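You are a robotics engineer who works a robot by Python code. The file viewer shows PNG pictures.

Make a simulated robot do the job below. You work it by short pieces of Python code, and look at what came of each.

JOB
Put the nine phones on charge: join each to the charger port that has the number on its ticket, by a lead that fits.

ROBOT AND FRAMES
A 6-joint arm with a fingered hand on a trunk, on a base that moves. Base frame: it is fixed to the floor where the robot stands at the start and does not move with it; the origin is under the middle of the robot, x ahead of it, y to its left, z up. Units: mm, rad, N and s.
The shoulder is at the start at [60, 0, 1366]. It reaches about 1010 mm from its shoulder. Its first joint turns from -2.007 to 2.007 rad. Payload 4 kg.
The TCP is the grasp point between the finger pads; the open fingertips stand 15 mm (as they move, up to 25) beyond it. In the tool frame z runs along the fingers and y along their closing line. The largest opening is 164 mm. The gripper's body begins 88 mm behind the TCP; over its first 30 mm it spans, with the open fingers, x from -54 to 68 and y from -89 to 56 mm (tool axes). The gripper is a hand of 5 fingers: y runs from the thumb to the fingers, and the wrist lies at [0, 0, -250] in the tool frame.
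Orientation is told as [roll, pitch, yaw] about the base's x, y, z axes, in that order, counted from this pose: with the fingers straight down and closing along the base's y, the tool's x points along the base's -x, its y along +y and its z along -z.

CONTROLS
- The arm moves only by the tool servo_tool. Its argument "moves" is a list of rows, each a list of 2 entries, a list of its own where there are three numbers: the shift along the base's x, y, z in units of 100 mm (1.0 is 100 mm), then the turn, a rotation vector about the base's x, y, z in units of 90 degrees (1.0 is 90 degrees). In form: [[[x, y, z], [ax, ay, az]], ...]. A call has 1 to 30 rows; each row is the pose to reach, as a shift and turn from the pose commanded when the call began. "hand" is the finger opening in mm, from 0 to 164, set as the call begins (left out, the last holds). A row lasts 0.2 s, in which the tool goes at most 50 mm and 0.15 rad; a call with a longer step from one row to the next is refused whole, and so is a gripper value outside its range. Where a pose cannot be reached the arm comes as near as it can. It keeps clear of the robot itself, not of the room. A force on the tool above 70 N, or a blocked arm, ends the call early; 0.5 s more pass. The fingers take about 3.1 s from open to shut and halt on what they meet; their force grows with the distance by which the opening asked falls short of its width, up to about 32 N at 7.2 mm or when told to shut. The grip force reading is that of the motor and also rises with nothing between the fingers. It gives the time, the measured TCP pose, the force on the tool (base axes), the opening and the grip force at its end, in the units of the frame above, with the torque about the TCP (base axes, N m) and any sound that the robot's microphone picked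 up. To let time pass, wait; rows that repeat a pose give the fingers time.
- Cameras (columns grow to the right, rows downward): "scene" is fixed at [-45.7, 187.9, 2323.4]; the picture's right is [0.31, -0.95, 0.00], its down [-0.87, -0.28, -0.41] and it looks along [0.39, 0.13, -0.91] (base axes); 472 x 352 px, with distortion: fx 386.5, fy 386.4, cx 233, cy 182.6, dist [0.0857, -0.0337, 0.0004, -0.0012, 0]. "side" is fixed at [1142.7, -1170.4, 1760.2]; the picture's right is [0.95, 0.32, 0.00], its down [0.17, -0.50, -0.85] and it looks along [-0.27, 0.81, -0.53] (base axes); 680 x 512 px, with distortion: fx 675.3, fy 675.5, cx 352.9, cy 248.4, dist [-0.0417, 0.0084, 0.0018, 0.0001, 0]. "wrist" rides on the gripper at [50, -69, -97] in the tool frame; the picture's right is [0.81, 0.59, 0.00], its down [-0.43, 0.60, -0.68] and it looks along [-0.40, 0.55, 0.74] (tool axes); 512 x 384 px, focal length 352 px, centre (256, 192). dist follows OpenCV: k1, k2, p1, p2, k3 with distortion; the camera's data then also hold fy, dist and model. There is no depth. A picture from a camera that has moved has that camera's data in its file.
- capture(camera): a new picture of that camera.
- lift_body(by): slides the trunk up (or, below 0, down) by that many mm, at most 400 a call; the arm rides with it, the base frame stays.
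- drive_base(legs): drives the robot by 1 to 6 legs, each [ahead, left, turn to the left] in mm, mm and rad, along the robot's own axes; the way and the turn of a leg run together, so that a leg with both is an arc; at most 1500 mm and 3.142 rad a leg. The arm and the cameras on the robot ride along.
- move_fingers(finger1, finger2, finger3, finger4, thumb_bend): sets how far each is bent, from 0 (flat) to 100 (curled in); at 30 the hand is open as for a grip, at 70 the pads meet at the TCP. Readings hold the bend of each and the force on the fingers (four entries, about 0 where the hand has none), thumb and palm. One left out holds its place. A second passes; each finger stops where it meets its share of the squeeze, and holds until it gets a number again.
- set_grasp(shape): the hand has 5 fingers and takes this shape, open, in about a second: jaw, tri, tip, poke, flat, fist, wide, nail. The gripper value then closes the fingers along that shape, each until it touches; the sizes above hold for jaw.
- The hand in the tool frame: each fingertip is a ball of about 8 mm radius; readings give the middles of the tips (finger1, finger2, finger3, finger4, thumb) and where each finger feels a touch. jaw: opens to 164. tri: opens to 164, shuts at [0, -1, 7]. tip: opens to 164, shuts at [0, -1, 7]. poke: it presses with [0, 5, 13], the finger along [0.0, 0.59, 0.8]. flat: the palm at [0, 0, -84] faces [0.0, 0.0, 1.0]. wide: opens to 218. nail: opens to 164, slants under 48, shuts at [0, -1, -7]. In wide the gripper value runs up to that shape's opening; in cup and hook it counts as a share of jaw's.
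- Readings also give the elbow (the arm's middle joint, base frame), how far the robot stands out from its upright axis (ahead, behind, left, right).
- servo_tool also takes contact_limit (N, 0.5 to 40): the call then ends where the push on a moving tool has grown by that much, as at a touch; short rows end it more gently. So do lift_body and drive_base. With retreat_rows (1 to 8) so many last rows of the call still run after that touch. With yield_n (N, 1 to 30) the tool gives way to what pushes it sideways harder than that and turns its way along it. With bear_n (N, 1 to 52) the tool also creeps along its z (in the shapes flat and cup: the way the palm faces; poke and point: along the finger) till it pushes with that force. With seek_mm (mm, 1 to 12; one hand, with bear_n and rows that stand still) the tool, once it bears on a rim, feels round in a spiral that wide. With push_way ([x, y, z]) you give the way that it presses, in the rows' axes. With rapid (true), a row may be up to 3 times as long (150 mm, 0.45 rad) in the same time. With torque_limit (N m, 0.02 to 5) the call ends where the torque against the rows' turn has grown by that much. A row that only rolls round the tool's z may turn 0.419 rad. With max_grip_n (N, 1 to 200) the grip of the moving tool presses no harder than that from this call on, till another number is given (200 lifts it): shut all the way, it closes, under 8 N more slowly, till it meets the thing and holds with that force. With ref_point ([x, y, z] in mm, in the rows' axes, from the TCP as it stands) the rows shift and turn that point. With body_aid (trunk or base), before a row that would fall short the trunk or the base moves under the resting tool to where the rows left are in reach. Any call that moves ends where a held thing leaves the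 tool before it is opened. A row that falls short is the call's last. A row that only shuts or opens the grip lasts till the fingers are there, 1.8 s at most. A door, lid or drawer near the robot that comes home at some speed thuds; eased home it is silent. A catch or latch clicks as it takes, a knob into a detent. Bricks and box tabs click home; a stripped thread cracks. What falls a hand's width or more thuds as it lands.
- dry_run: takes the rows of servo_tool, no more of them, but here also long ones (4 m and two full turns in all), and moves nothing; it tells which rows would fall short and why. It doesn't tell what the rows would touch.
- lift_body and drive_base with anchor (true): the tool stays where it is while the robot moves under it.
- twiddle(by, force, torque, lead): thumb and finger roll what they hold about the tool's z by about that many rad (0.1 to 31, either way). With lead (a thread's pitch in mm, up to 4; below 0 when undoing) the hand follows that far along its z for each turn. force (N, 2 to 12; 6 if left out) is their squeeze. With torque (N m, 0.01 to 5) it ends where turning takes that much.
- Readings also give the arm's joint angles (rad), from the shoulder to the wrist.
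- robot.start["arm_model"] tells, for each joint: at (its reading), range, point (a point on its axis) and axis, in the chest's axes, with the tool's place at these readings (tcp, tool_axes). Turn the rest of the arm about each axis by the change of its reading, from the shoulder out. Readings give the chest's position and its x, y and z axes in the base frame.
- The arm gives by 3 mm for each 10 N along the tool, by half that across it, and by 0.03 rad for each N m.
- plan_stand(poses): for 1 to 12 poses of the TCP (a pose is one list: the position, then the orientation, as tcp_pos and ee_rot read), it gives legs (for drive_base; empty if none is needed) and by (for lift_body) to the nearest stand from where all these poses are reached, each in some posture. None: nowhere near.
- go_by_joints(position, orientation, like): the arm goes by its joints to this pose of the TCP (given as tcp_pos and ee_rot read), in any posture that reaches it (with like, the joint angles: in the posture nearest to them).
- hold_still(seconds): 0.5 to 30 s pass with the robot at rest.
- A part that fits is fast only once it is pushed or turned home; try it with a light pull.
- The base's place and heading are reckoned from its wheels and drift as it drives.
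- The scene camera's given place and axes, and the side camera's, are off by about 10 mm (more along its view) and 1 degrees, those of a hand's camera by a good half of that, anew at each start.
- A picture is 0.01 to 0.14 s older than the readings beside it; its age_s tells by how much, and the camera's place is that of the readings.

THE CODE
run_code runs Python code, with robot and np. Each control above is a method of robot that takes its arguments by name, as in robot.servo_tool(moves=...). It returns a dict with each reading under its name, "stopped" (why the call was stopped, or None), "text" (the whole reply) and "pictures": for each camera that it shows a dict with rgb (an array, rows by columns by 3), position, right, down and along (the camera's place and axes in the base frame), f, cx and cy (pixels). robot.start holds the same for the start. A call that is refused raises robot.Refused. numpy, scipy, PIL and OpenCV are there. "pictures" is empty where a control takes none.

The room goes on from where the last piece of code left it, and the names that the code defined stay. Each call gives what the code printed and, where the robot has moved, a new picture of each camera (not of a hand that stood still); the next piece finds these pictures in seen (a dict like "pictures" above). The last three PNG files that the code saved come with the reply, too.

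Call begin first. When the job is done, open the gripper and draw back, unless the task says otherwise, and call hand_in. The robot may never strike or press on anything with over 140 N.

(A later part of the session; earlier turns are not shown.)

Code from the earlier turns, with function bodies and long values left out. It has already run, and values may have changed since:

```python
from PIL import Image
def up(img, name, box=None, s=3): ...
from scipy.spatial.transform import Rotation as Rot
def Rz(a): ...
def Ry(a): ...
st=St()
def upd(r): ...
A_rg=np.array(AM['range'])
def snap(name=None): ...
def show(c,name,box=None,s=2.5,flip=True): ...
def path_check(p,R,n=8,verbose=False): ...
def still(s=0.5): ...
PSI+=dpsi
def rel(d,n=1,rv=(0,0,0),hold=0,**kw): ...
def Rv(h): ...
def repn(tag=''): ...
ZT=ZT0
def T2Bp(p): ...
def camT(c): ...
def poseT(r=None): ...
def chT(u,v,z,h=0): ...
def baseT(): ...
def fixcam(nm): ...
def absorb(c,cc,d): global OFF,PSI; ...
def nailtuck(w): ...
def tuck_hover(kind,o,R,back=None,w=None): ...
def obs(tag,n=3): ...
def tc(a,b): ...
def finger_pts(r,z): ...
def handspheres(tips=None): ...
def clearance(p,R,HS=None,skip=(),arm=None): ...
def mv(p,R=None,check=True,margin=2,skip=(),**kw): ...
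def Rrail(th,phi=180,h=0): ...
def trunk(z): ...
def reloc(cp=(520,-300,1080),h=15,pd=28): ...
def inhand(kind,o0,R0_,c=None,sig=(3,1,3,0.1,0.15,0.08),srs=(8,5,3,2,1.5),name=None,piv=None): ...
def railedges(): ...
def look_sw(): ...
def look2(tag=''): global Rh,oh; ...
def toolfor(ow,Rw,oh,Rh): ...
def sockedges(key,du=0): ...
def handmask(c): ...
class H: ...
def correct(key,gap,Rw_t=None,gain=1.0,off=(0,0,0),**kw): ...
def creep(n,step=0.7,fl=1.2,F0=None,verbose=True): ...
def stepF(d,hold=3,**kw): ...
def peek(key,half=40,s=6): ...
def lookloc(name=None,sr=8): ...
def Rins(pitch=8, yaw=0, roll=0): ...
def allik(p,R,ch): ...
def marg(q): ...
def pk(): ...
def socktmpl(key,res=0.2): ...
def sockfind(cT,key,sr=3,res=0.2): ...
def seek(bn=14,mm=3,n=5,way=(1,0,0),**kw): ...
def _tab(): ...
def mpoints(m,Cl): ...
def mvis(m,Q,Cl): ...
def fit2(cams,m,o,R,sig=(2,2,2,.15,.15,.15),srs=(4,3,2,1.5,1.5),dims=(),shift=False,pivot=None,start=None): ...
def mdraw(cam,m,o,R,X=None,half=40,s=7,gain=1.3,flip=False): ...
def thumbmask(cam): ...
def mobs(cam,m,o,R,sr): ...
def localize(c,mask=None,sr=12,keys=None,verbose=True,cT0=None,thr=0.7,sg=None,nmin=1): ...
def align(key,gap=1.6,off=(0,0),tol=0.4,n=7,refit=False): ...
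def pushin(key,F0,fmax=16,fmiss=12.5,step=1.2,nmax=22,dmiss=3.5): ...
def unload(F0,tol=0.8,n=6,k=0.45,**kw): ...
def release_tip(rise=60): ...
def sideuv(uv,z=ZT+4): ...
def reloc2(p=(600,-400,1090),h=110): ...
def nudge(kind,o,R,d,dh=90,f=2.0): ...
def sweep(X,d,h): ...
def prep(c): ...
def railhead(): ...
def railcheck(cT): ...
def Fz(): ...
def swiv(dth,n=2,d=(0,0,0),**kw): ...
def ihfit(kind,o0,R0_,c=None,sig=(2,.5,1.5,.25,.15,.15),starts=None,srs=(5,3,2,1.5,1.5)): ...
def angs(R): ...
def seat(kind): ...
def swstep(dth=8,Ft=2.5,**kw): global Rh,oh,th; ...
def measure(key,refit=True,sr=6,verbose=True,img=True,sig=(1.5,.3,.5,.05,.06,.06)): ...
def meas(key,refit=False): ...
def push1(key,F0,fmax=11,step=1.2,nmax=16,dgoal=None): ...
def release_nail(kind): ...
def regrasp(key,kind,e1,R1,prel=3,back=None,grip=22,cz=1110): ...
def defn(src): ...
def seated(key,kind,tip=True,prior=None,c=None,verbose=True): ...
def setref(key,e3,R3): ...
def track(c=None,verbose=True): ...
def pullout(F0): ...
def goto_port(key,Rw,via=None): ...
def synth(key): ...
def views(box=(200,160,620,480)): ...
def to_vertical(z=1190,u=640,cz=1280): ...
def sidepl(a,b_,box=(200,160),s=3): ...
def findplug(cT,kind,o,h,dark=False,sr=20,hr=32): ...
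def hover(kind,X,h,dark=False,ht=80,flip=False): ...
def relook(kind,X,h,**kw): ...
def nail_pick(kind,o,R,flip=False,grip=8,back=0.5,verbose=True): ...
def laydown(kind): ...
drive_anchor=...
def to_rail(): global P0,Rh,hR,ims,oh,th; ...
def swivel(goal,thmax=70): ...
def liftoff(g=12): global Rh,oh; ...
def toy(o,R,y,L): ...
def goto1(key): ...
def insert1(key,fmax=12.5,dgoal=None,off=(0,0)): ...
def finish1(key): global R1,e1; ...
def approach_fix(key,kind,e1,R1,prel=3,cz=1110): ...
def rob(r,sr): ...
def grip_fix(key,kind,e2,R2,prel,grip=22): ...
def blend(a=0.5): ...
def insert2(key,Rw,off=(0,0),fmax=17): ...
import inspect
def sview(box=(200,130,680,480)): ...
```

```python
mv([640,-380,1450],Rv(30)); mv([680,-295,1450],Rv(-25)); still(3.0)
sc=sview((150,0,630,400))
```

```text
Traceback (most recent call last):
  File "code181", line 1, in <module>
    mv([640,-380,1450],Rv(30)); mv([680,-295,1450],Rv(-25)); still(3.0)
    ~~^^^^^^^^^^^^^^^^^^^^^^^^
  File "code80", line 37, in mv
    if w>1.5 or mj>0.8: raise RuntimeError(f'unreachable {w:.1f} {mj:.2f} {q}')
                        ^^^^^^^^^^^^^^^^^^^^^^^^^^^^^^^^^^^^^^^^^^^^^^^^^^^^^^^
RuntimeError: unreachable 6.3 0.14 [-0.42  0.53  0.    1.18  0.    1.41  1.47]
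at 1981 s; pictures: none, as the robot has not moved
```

```python
Tl=Ry(np.radians(-12))
mv([640,-380,1450],Tl@Rv(30)); mv([680,-295,1450],Tl@Rv(-25)); still(3.0); print(st.r['joint angles'])
sc=sview((150,0,630,400))
```

```text
[-0.543, 0.653, 0.0, 0.984, -0.11, 1.323, 2.573]
at 1994 s; pictures: scene, wrist, side, side.png
```

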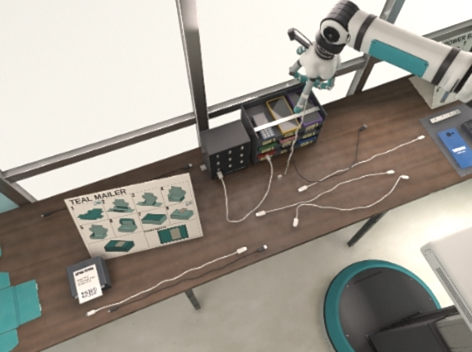

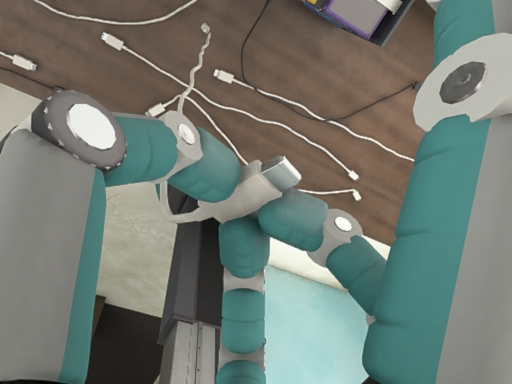

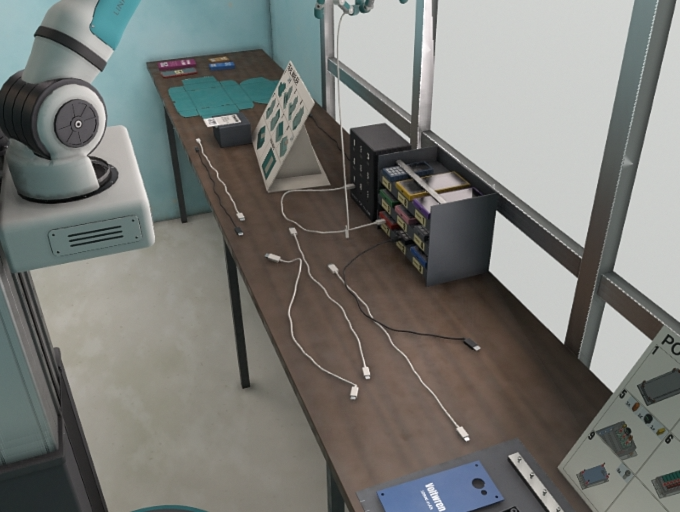

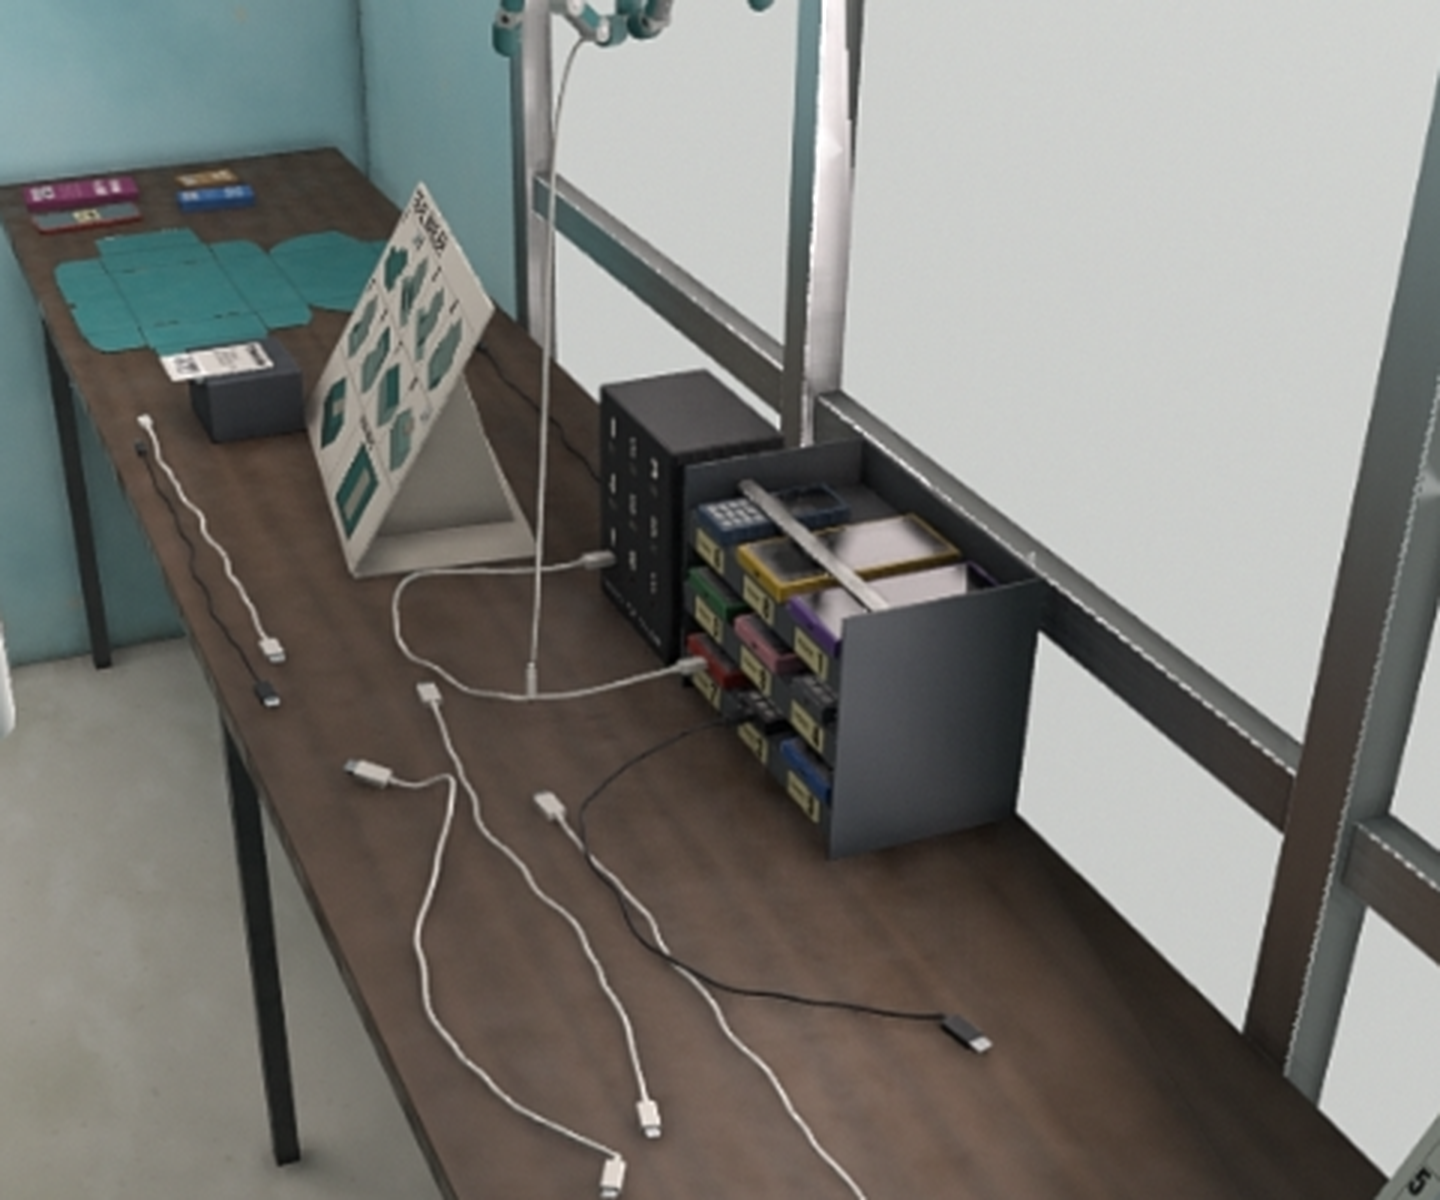

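```python
def slow(p,R,v=80.,**kw):
    p0,R0_=poseT(); d=np.array(p,float)-p0; rv=Rot.from_matrix(R@R0_.T).as_rotvec()
    w,mj,q=path_check(T2Bp(np.array(p,float)),Rz(PSI)@R)
    if w>1.5: raise RuntimeError(f'unreachable {w} {q}')
    n=int(np.clip(max(np.linalg.norm(d)/(v*0.2),np.linalg.norm(rv)/0.12)+1,1,29)); return rel(d,n,rv=rv,hold=1,**kw)
slow([685,-295,1412],Tl@Rv(-25),50); slow([680,-350,1375],Tl@Rv(-30),80); slow([670,-480,1270],Rv(-45),110)
trunk(1300)
slow([665,-620,1130],Rv(-65),130); slow([680,-730,980],Rv(-75),130); slow([690,-780,900],Rv(-80),100); still(0.5)
sc=sview()
```

```text
at 2014 s; pictures: scene, wrist, side, side.png
```

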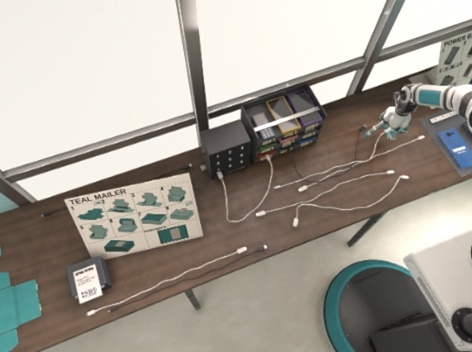

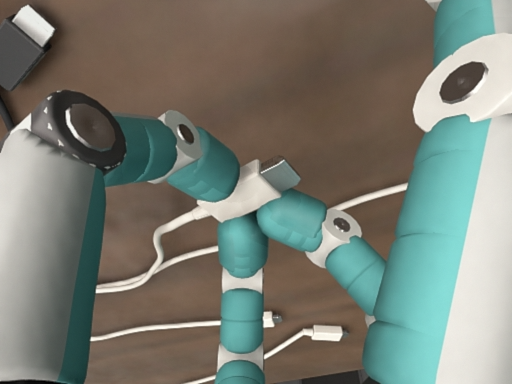

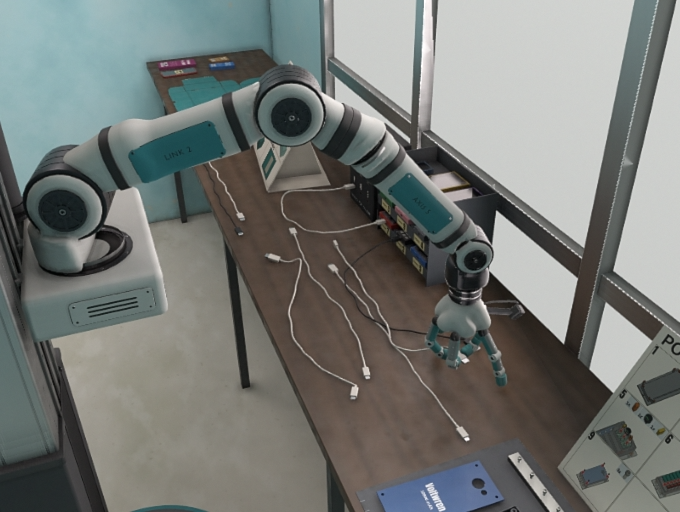

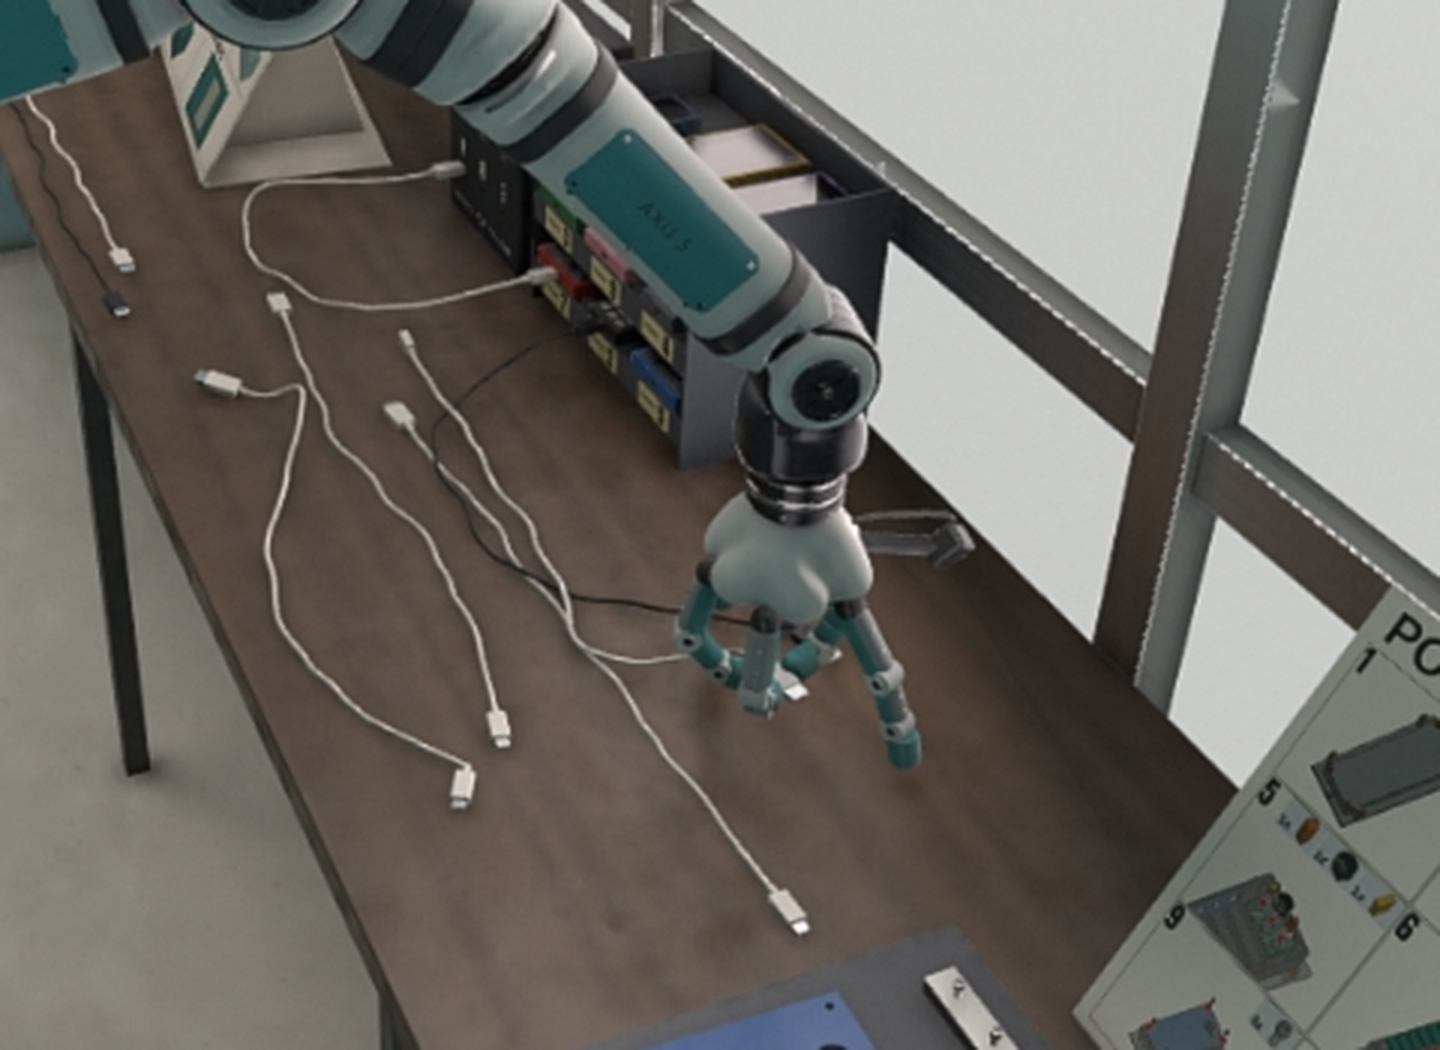

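```python
slow([700,-800,890],Rv(-80),60); laydown('A')
PARK={'L4':([700,-800],-80),'L6':([735,-720],-60)}
mv([640,-640,1080],Rv(-20)); trunk(1280)
drive_anchor(15,-489)
cc=reloc2((600,-400,1090),110)
H.kind='C'; H.dark=False
X,h=sidepl((410,350),(403,330),box=(200,130)); print(X,h)
o,R=hover('C',X,100); Image.fromarray(H.im).save('ih.png'); show(snap(),'w.png',s=2)
```

```text
laid at 12.2
base [  13.32 -487.05    0.02] 
  loc ['td8', 'td7', 'td2', 't5', 'td5', 'tt4', 's5'] rms 0.1 d [-2.62  0.29 -1.18] [ 0.    0.01 -0.24]
[ 633.07 -236.8   855.3 ] 80.1175778860146
plug [ 638.  -229.6  854.9] 86.2 69 0.93 27.4
at 2039 s; pictures: scene, wrist, side, ih.png, w.png
```

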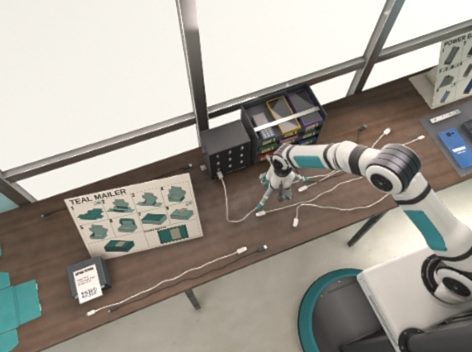

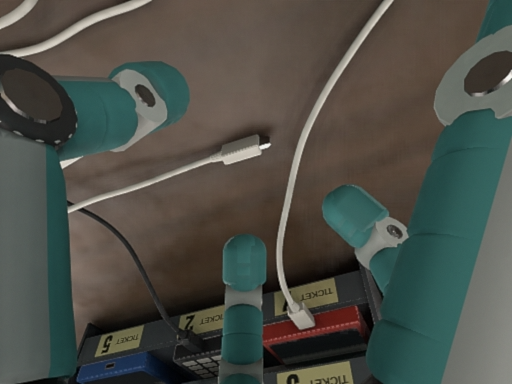

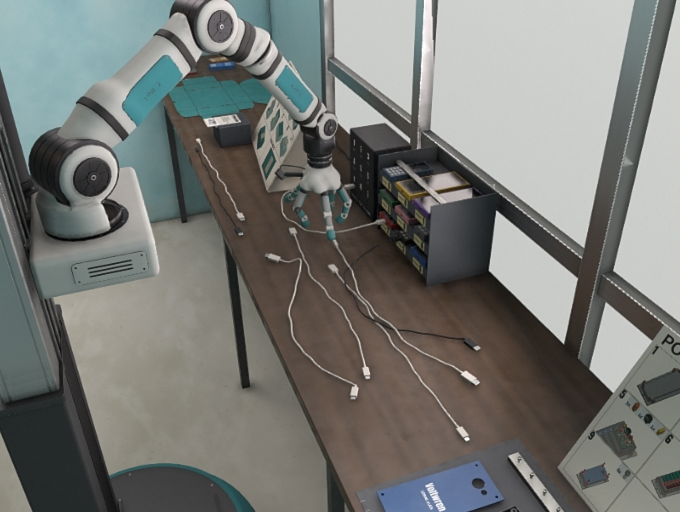

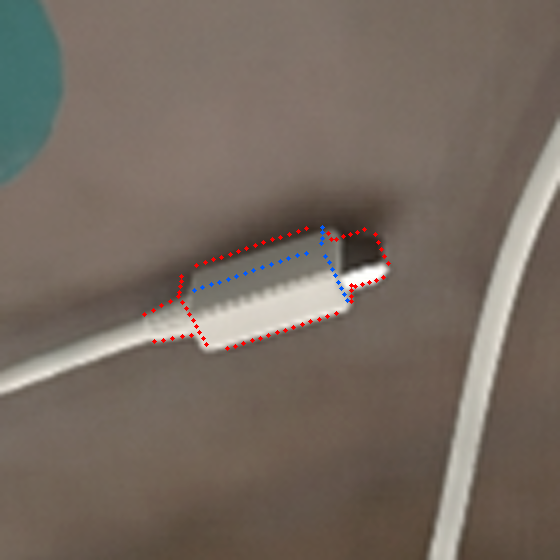

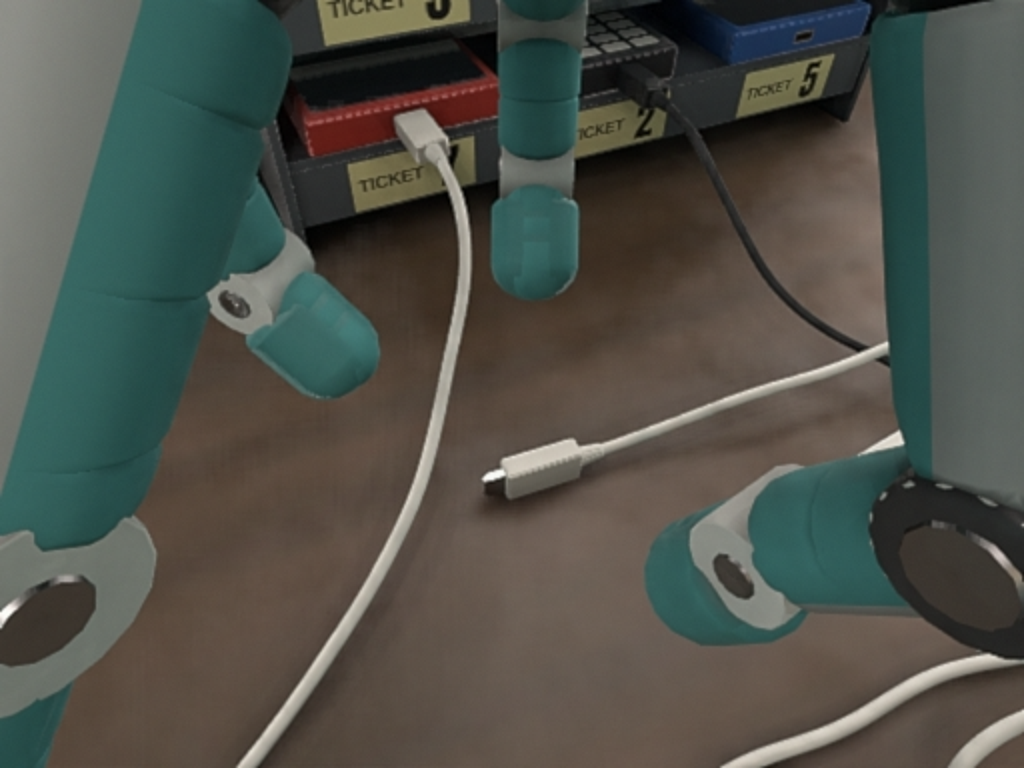

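```python
cen=o-12*R[:,0]; Rt=Rv(86)
mv([cen[0]+4,cen[1],ZT+35],Rt,hand=30); still(1.2); th_=np.array(st.r['fingertips'][4]); print(th_)
tgt=np.array([cen[0]-17,cen[1],ZT+14.5])-Rt@th_
mv(tgt,Rt,check=False); still(0.5); show(snap(),'w0.png',s=1.5)
rel([17,0,0],8,hold=2,contact_limit=3); repn(); show(snap(),'w1.png',s=1.5)
rel([-4,0,50],5,hold=1,hand=70); still(0.8)
o,R=hover('C',[cen[0]+10,cen[1]],86); Image.fromarray(H.im).save('ih.png')
```

```text
[ -0.5 -23.7  -6.9]
 p [ 660.26 -243.87  857.84] w 31.0 gf 0.1 ff [0.0, 0.0, 0.0, 0.0, 2.3, 0.0] F [-0.64  0.2   1.9 ] tips [13.9, 17.6, -7.7] [-13.5, 18.5, -8.2] [0.4, -23.1, -8.5] [[-1.1, -18.8, 0.0]] 
plug [ 650.3 -231.4  854.9] 78.4 91 0.51 54.9
at 2049 s; pictures: scene, wrist, side, w0.png, w1.png, ih.png
```

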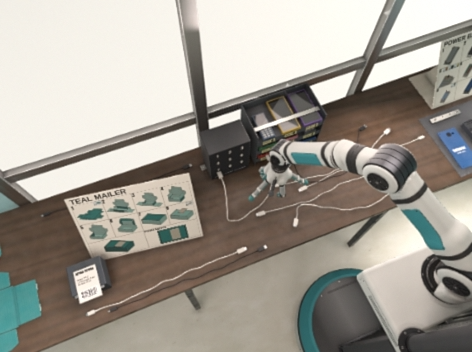

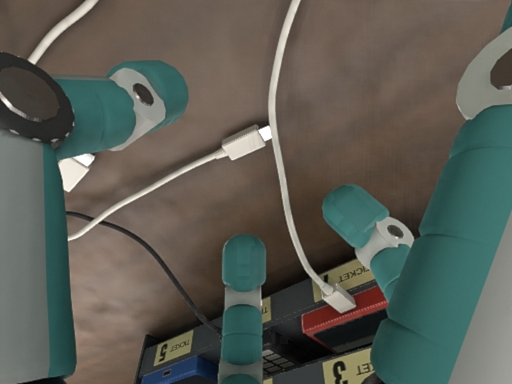

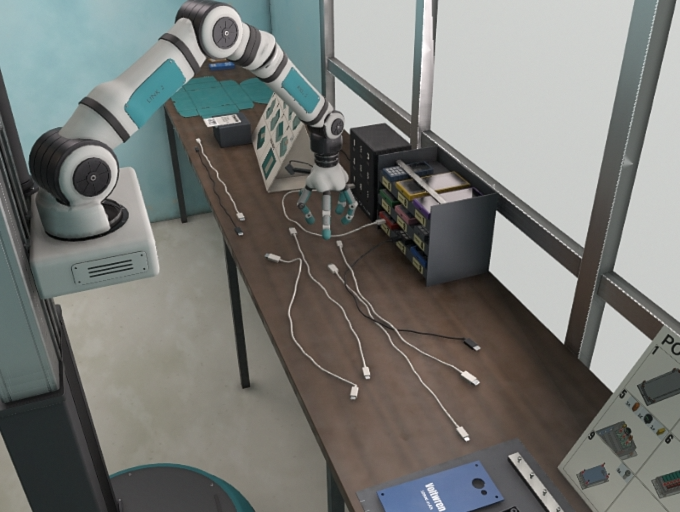

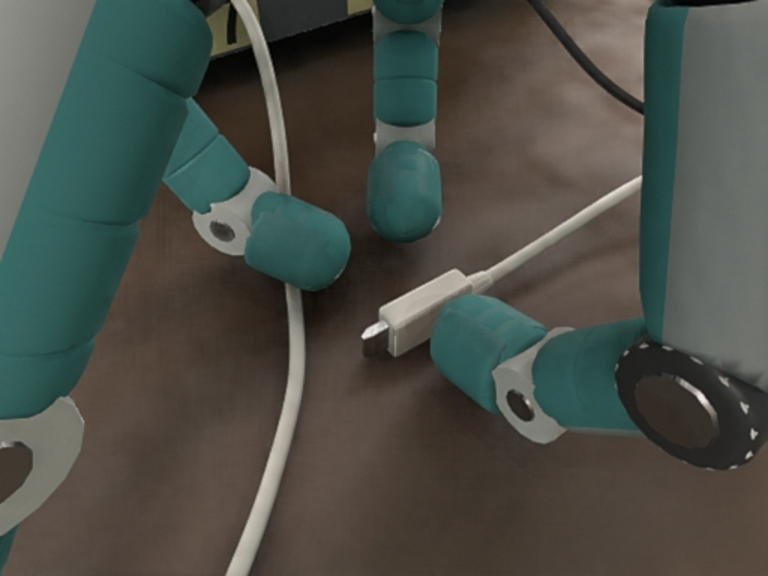

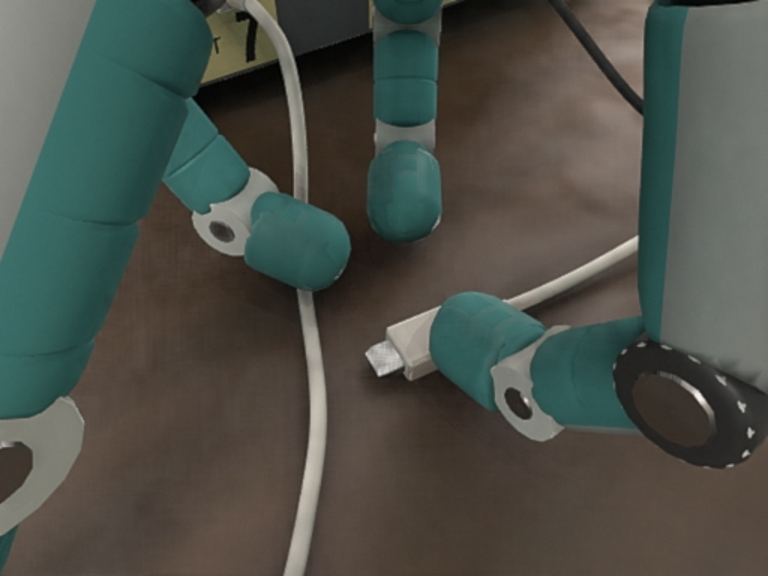

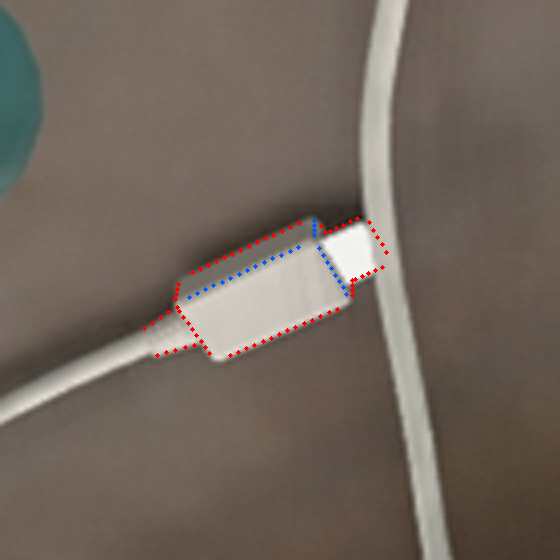

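```python
src=inspect.getsource(nail_pick).replace("back=0.5,verbose=True)","back=0.5,verbose=True,slide=0)").replace("    rel([pt[0]-p_[0],pt[1]-p_[1],ZT+4-p_[2]],3,hold=1)\n",
"""    if slide:
        s_=R[:,0]*slide*[1,1,0]; rel([pt[0]-p_[0]-s_[0],pt[1]-p_[1]-s_[1],0],2,hold=1); rel([0,0,ZT+3-p_[2]],3,hold=1); rel(s_*1.0,4,hold=2)
    else: rel([pt[0]-p_[0],pt[1]-p_[1],ZT+4-p_[2]],3,hold=1)
""")
defn(src)
ok=nail_pick('C',o,R,slide=18); print(ok); show(snap(),'w.png',s=2)
```

```text
picked p [ 647.26 -243.13  878.04] w 7.9 gf 8.1 ff [0.0, 5.5, 6.8, 0.1, 9.1, 0.0] F [-0.11  0.01 -0.09] tips [7.1, 11.6, -6.5] [-7.0, 11.2, -6.1] [0.8, -13.5, -6.9] [[4.4, 6.9, -1.2], [-6.0, 5.9, -0.1], [-0.6, -7.2, -2.0]] 
False
at 2064 s; pictures: scene, wrist, side, w.png
```

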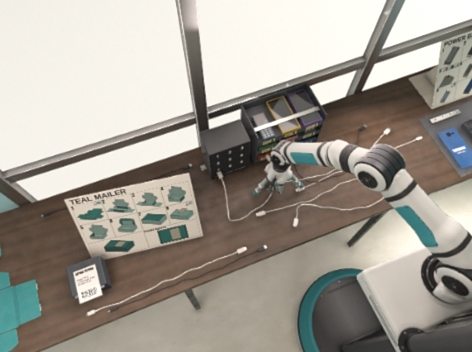

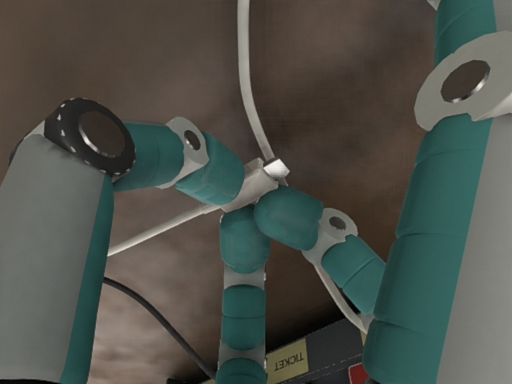

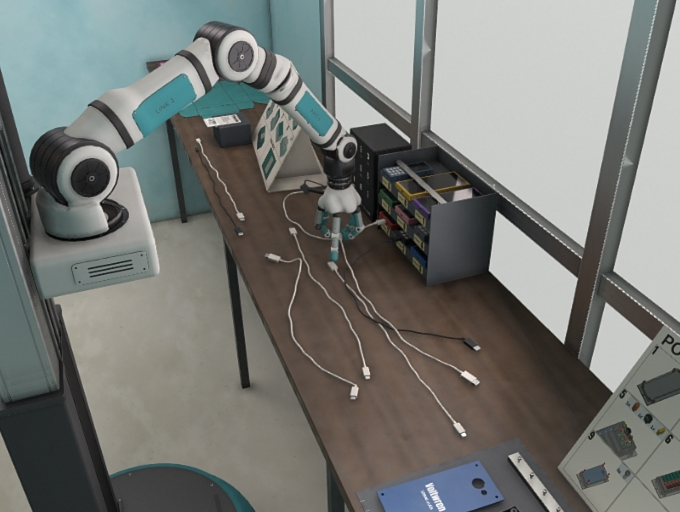

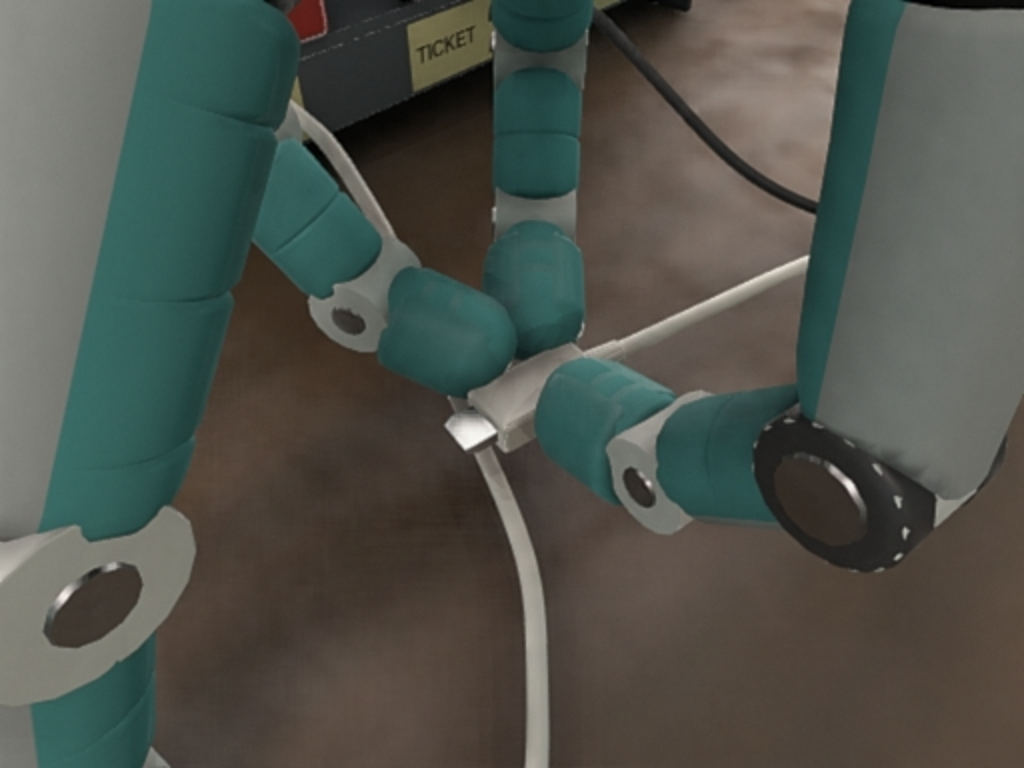

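```python
rel([-3,-35,-8],5,hold=1); laydown('C'); o,R=hover('C',[644,-278],78)
ok=nail_pick('C',o,R); print(ok); show(snap(),'w.png',s=2)
```

```text
laid at 11.3
plug [ 646.5 -264.6  855. ] 70.7 93 0.41 59.6
picked p [ 643.27 -276.4   873.74] w 11.4 gf 8.0 ff [0.0, 3.9, 3.5, 0.0, 7.2, 0.0] F [ 0.14  0.17 -0.05] tips [8.1, 11.4, -6.7] [-8.1, 10.8, -8.2] [-0.2, -13.1, -7.5] [[8.6, 4.6, -2.9], [-8.1, 5.0, -7.5], [-0.2, -7.7, -6.4]] 
True
at 2086 s; pictures: scene, wrist, side, w.png
```

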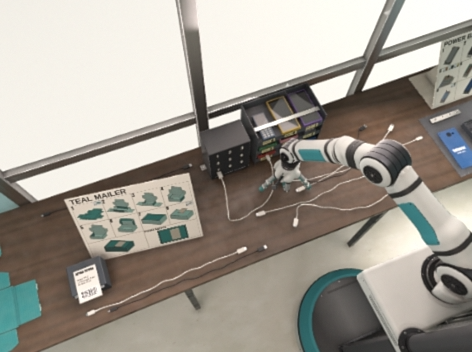

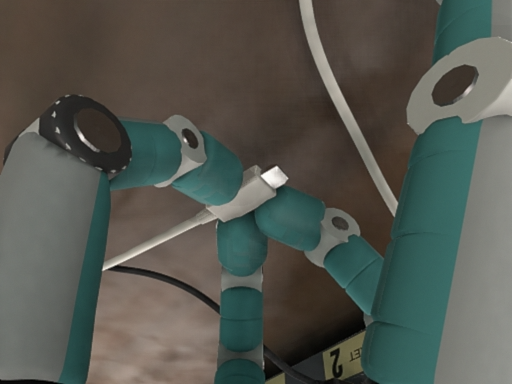

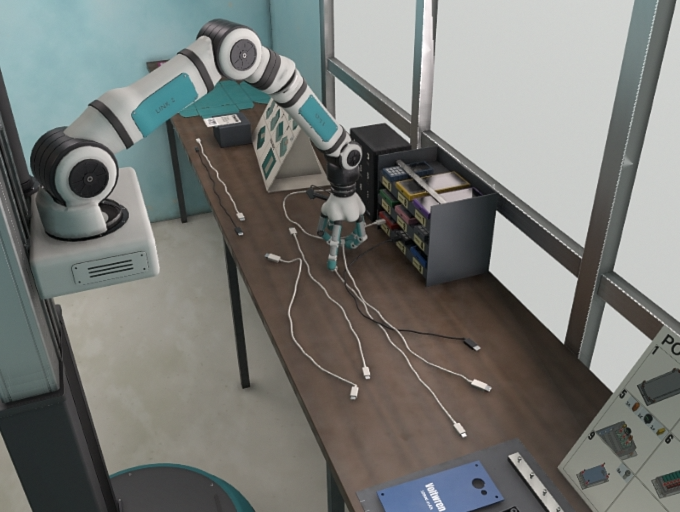

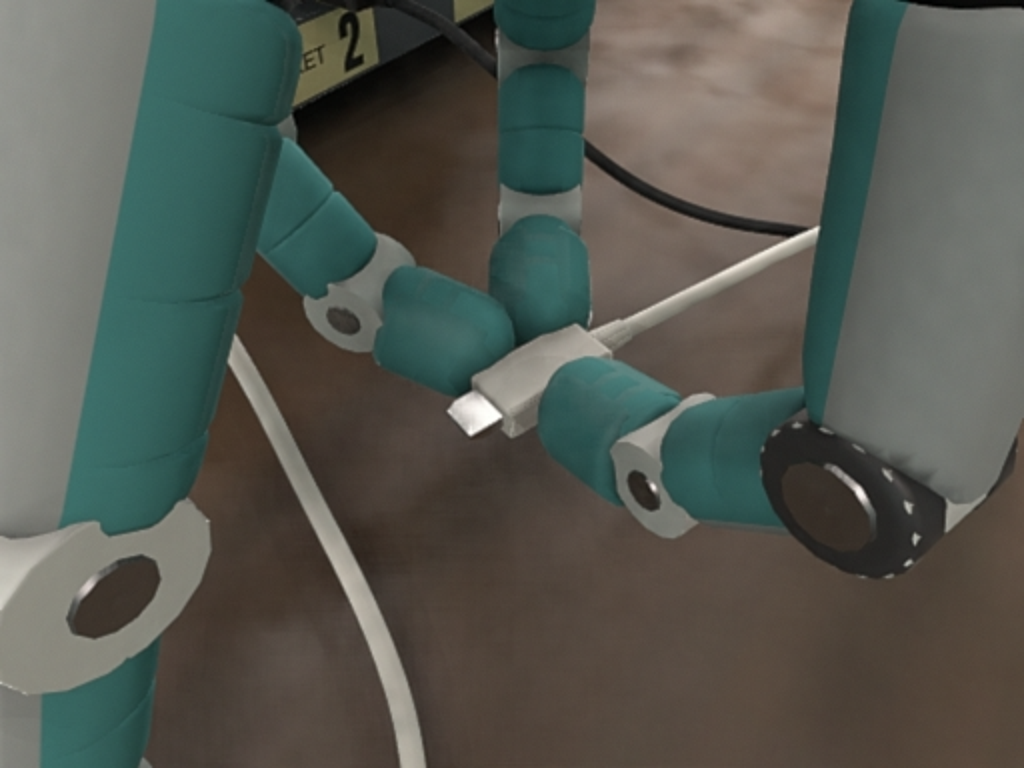

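```python
mv([620,-330,960],Rv(70)); mv([620,-450,1080],Rv(40)); to_rail(); swivel(50); liftoff()
```

```text
short 4.9 0.003
over rail [12.9 -1.  -4.5] th 1 yaw 1 roll 2 24.1
seated p [ 780.82 -493.86 1061.64] w 13.6 gf 4.3 ff [0.0, 2.0, 2.9, 0.0, 5.5, 0.1] F [ 1.   -0.02  3.71] tips [8.1, 11.3, -7.3] [-7.2, 11.6, -8.8] [-0.4, -13.7, -7.8] [[7.7, 4.4, -8.0], [-8.0, 4.8, -8.4], [0.8, -7.9, -8.5]] 
   [13.1 -0.5 -6.5] th 1 yaw -0 roll -1 28.8
8 | th 4 yaw 1 roll -2 cen [ 0.8 -0.4 -7. ] sc 28.6 w 13.4 ff [0.2, 2.0, 3.2, 0.0, 4.7] F [ 0.3 -0.5  2.9] b 20.0
16 | th 10 yaw 1 roll 1 cen [ 0.5 -0.4 -6.9] sc 28.7 w 12.3 ff [0.0, 2.4, 2.5, 0.1, 4.7] F [ 0.  -0.   1.9] b 20.0
24 | th 16 yaw 1 roll -1 cen [ 0.8 -0.3 -7.2] sc 26.7 w 11.3 ff [0.0, 2.5, 2.7, 0.0, 4.1] F [ 0.1 -0.8  2.6] b 20.0
32 | th 24 yaw -1 roll -4 cen [ 1.1 -0.2 -7.6] sc 29.5 w 11.0 ff [0.0, 2.3, 1.8, 0.0, 4.2] F [ 0.1 -0.1  1.9] b 20.0
40 | th 36 yaw -2 roll -15 cen [ 1.9 -0.1 -8.3] sc 36.6 w 10.9 ff [0.0, 2.4, 0.8, 0.0, 2.8] F [-0.   0.4 -0. ] b 17.0
48 | th 43 yaw 3 roll -17 cen [ 2.9  0.1 -9.3] sc 35.8 w 10.9 ff [0.0, 2.7, 0.2, 0.0, 2.1] F [ 0.  -0.2  0.6] b 16.0
56 | th 53 yaw 4 roll -16 cen [  3.3   0.5 -10.4] sc 34.8 w 11.1 ff [0.0, 3.4, 0.7, 0.0, 2.7] F [-0.5  0.2  0.6] b 20.0
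off p [ 736.26 -492.88 1078.54] w 9.2 gf 8.8 ff [0.1, 6.7, 2.3, 0.1, 6.1, 0.0] F [-0.18  0.14 -0.1 ] tips [7.4, 12.1, -7.9] [-5.7, 9.3, -8.8] [0.0, -11.8, -8.0] [[6.2, 6.3, -6.5], [0.4, 6.9, -12.1], [1.6, -6.1, -6.5]] 
   [11.  -0.6 -0.4] th 51 yaw 6 roll -20 38.5
at 2115 s; pictures: scene, wrist, side, ih.png
```

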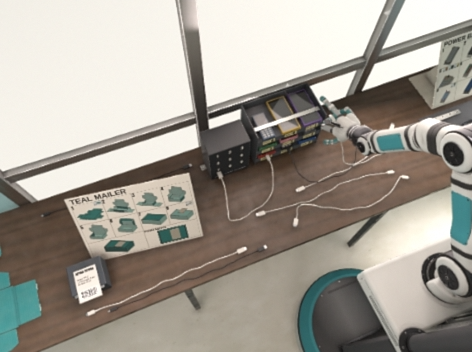

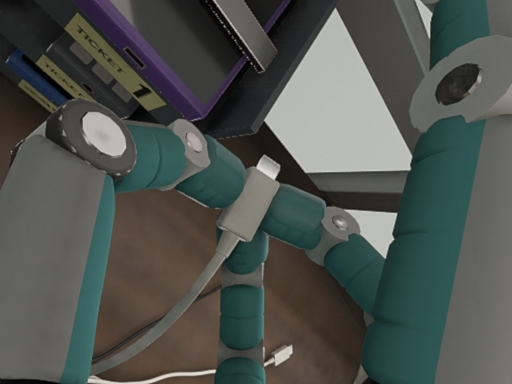

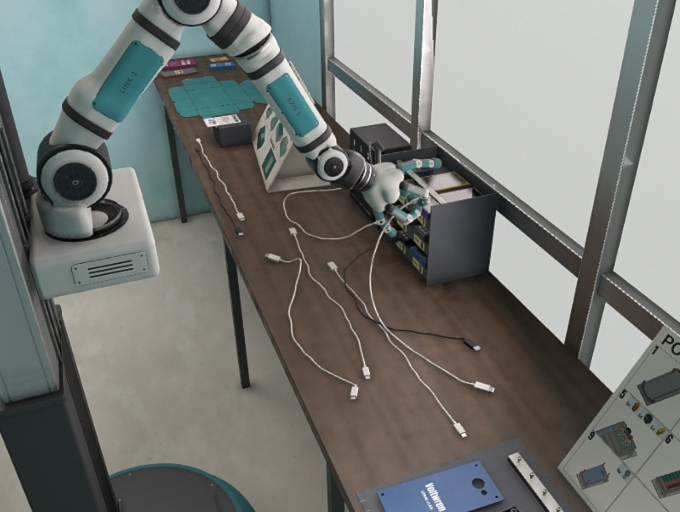

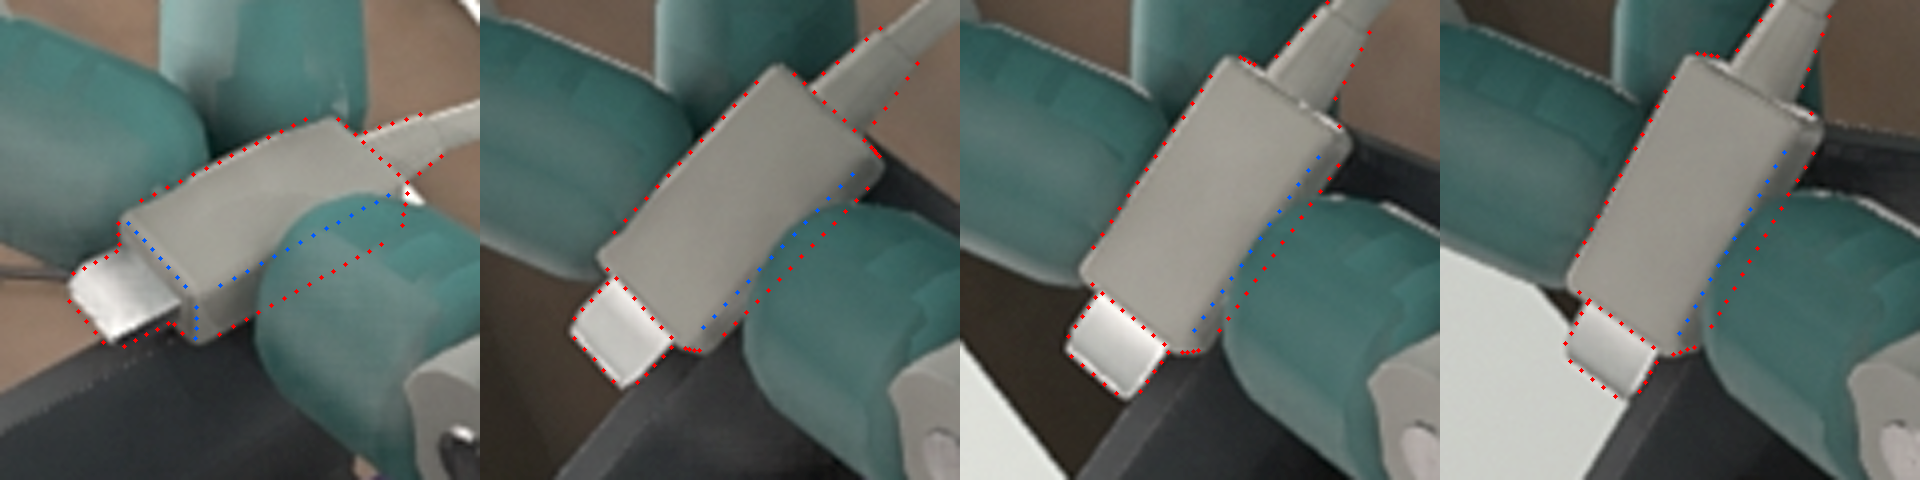

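```python
goto1('t1'); e,F=insert1('t1')
```

```text
clear (2.1, 'rack', 'finger2.2')
  loc ['t1', 'td1', 't9', 'td9', 'tt1', 'tt9', 's1', 's9'] rms 0.28 d [0.81 0.94 0.28] [-0.03 -0.09  0.02]
  ih [10.76 -0.46  0.21] th 51 yaw 5 roll -20 65 31.3
  tip-socket [-17.93   0.43   3.94] eul [ 0.02  0.14 -0.89]
  loc ['td8', 't9', 'td9', 'tt9', 's9'] rms 0.22 d [0.9  1.74 0.41] [-0.02 -0.02  0.01]
  ih [10.75 -0.48  0.25] th 52 yaw 5 roll -19 66 34.4
  tip-socket [-5.59  1.02  2.41] eul [1.04 0.58 0.43]
   align [[-2.6, -0.8, 0.0], [-2.4, -1.2, -2.3], [-0.5, 0.4, 1.7], [-1.2, -0.1, -0.8], [-2.6, 0.5, 1.5], [-1.3, 0.7, -0.5], [-2.0, -1.1, 1.1]]
  F0 [-0.   0.2 -0.1] [ 0.2  0.7 -0.2]
   push -0.4,0.6,0.5|1,-0,1|-0.2,-0.6,-0.2  0.1,0.4,0.6|1,-1,1|-1.0,0.0,-0.5  1.3,0.8,0.2|0,-0,1|-3.0,-0.9,-0.5  1.3,0.6,0.6|0,-1,1|-4.8,0.2,-0.5  1.0,0.2,1.6|1,-1,2|-4.6,-1.5,-0.8  1.3,0.0,1.2|2,-1,4|-6.4,-0.8,-0.3  1.4,-0.1,1.3|2,-1,4|-7.3,-0.4,-0.1  1.6,-0.7,1.9|2,-2,3|-8.9,-1.0,0.2
 p [ 757.98 -437.8  1020.74] w 8.7 gf 11.7 ff [0.0, 12.4, 3.3, 0.0, 12.2, 0.0] F [-8.87 -0.79  0.14] tips [8.3, 10.4, -8.0] [-4.8, 7.8, -9.9] [-0.8, -10.0, -7.9] [[6.6, 5.7, -8.3], [-1.1, 5.8, -13.2], [1.9, -6.1, -8.9]]
at 2137 s; pictures: scene, wrist, side, ih.png
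```

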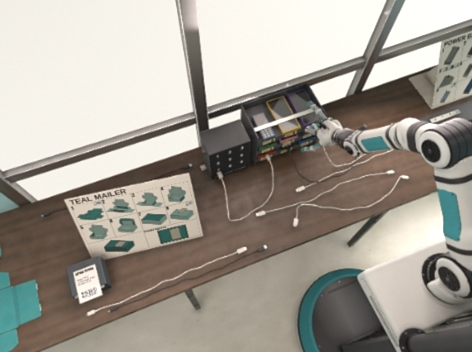

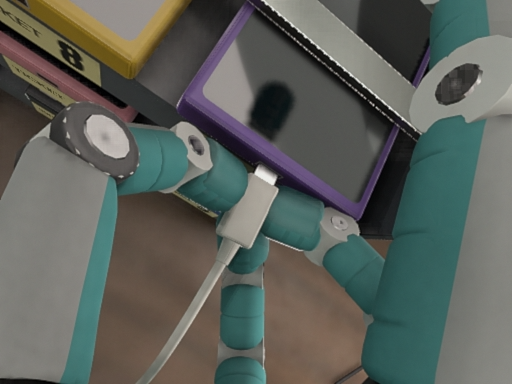

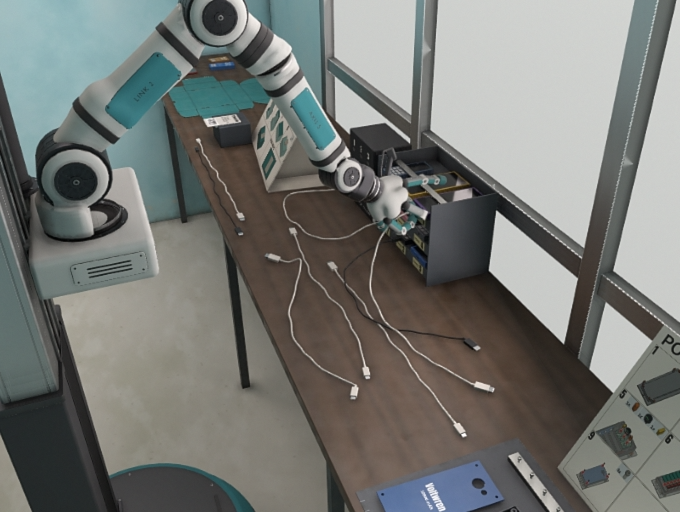

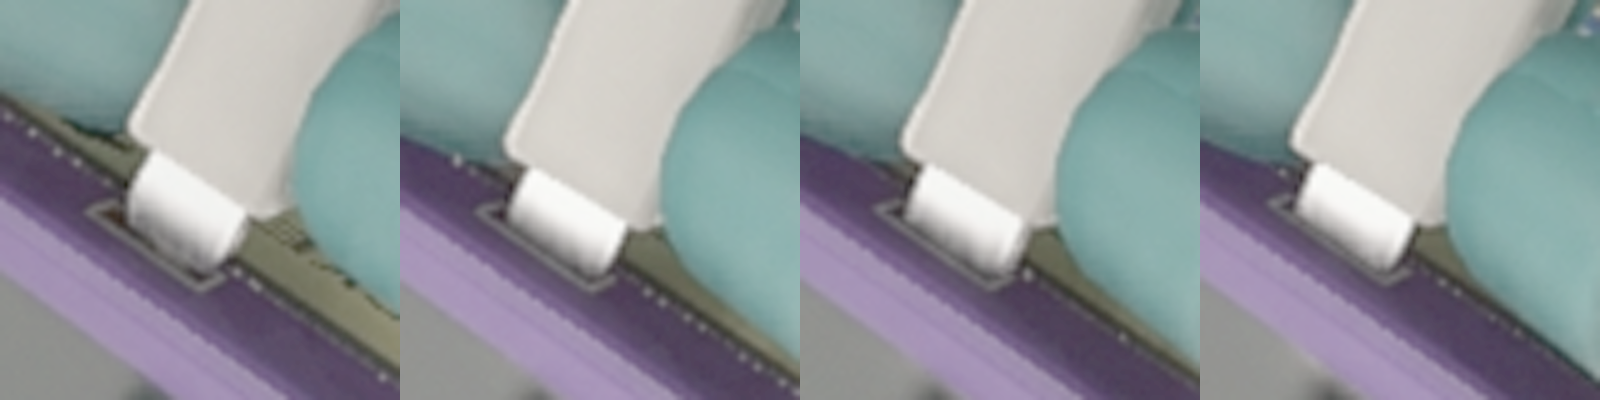

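```python
e,F=push1('t1',H.F0,fmax=13,nmax=6); Image.fromarray(np.hstack(H.ims[-4:])).save('ih.png'); repn()
```

```text
push 2.3,-0.6,1.5|3,-2,4|-8.2,-0.9,-0.4  2.5,-0.9,1.4|3,-2,4|-10.1,0.7,-0.3  3.0,-0.6,0.8|2,-2,4|-13.4,0.1,-0.0
 p [ 759.32 -437.75 1022.14] w 9.5 gf 11.7 ff [0.1, 16.0, 3.3, 0.1, 12.8, 0.0] F [-13.38   0.3   -0.13] tips [7.2, 11.6, -8.4] [-4.8, 7.8, -9.9] [-0.4, -10.8, -8.6] [[4.8, 6.1, -9.3], [-0.8, 5.7, -14.1], [2.9, -6.4, -8.7]]
at 2140 s; pictures: scene, wrist, side, ih.png
```

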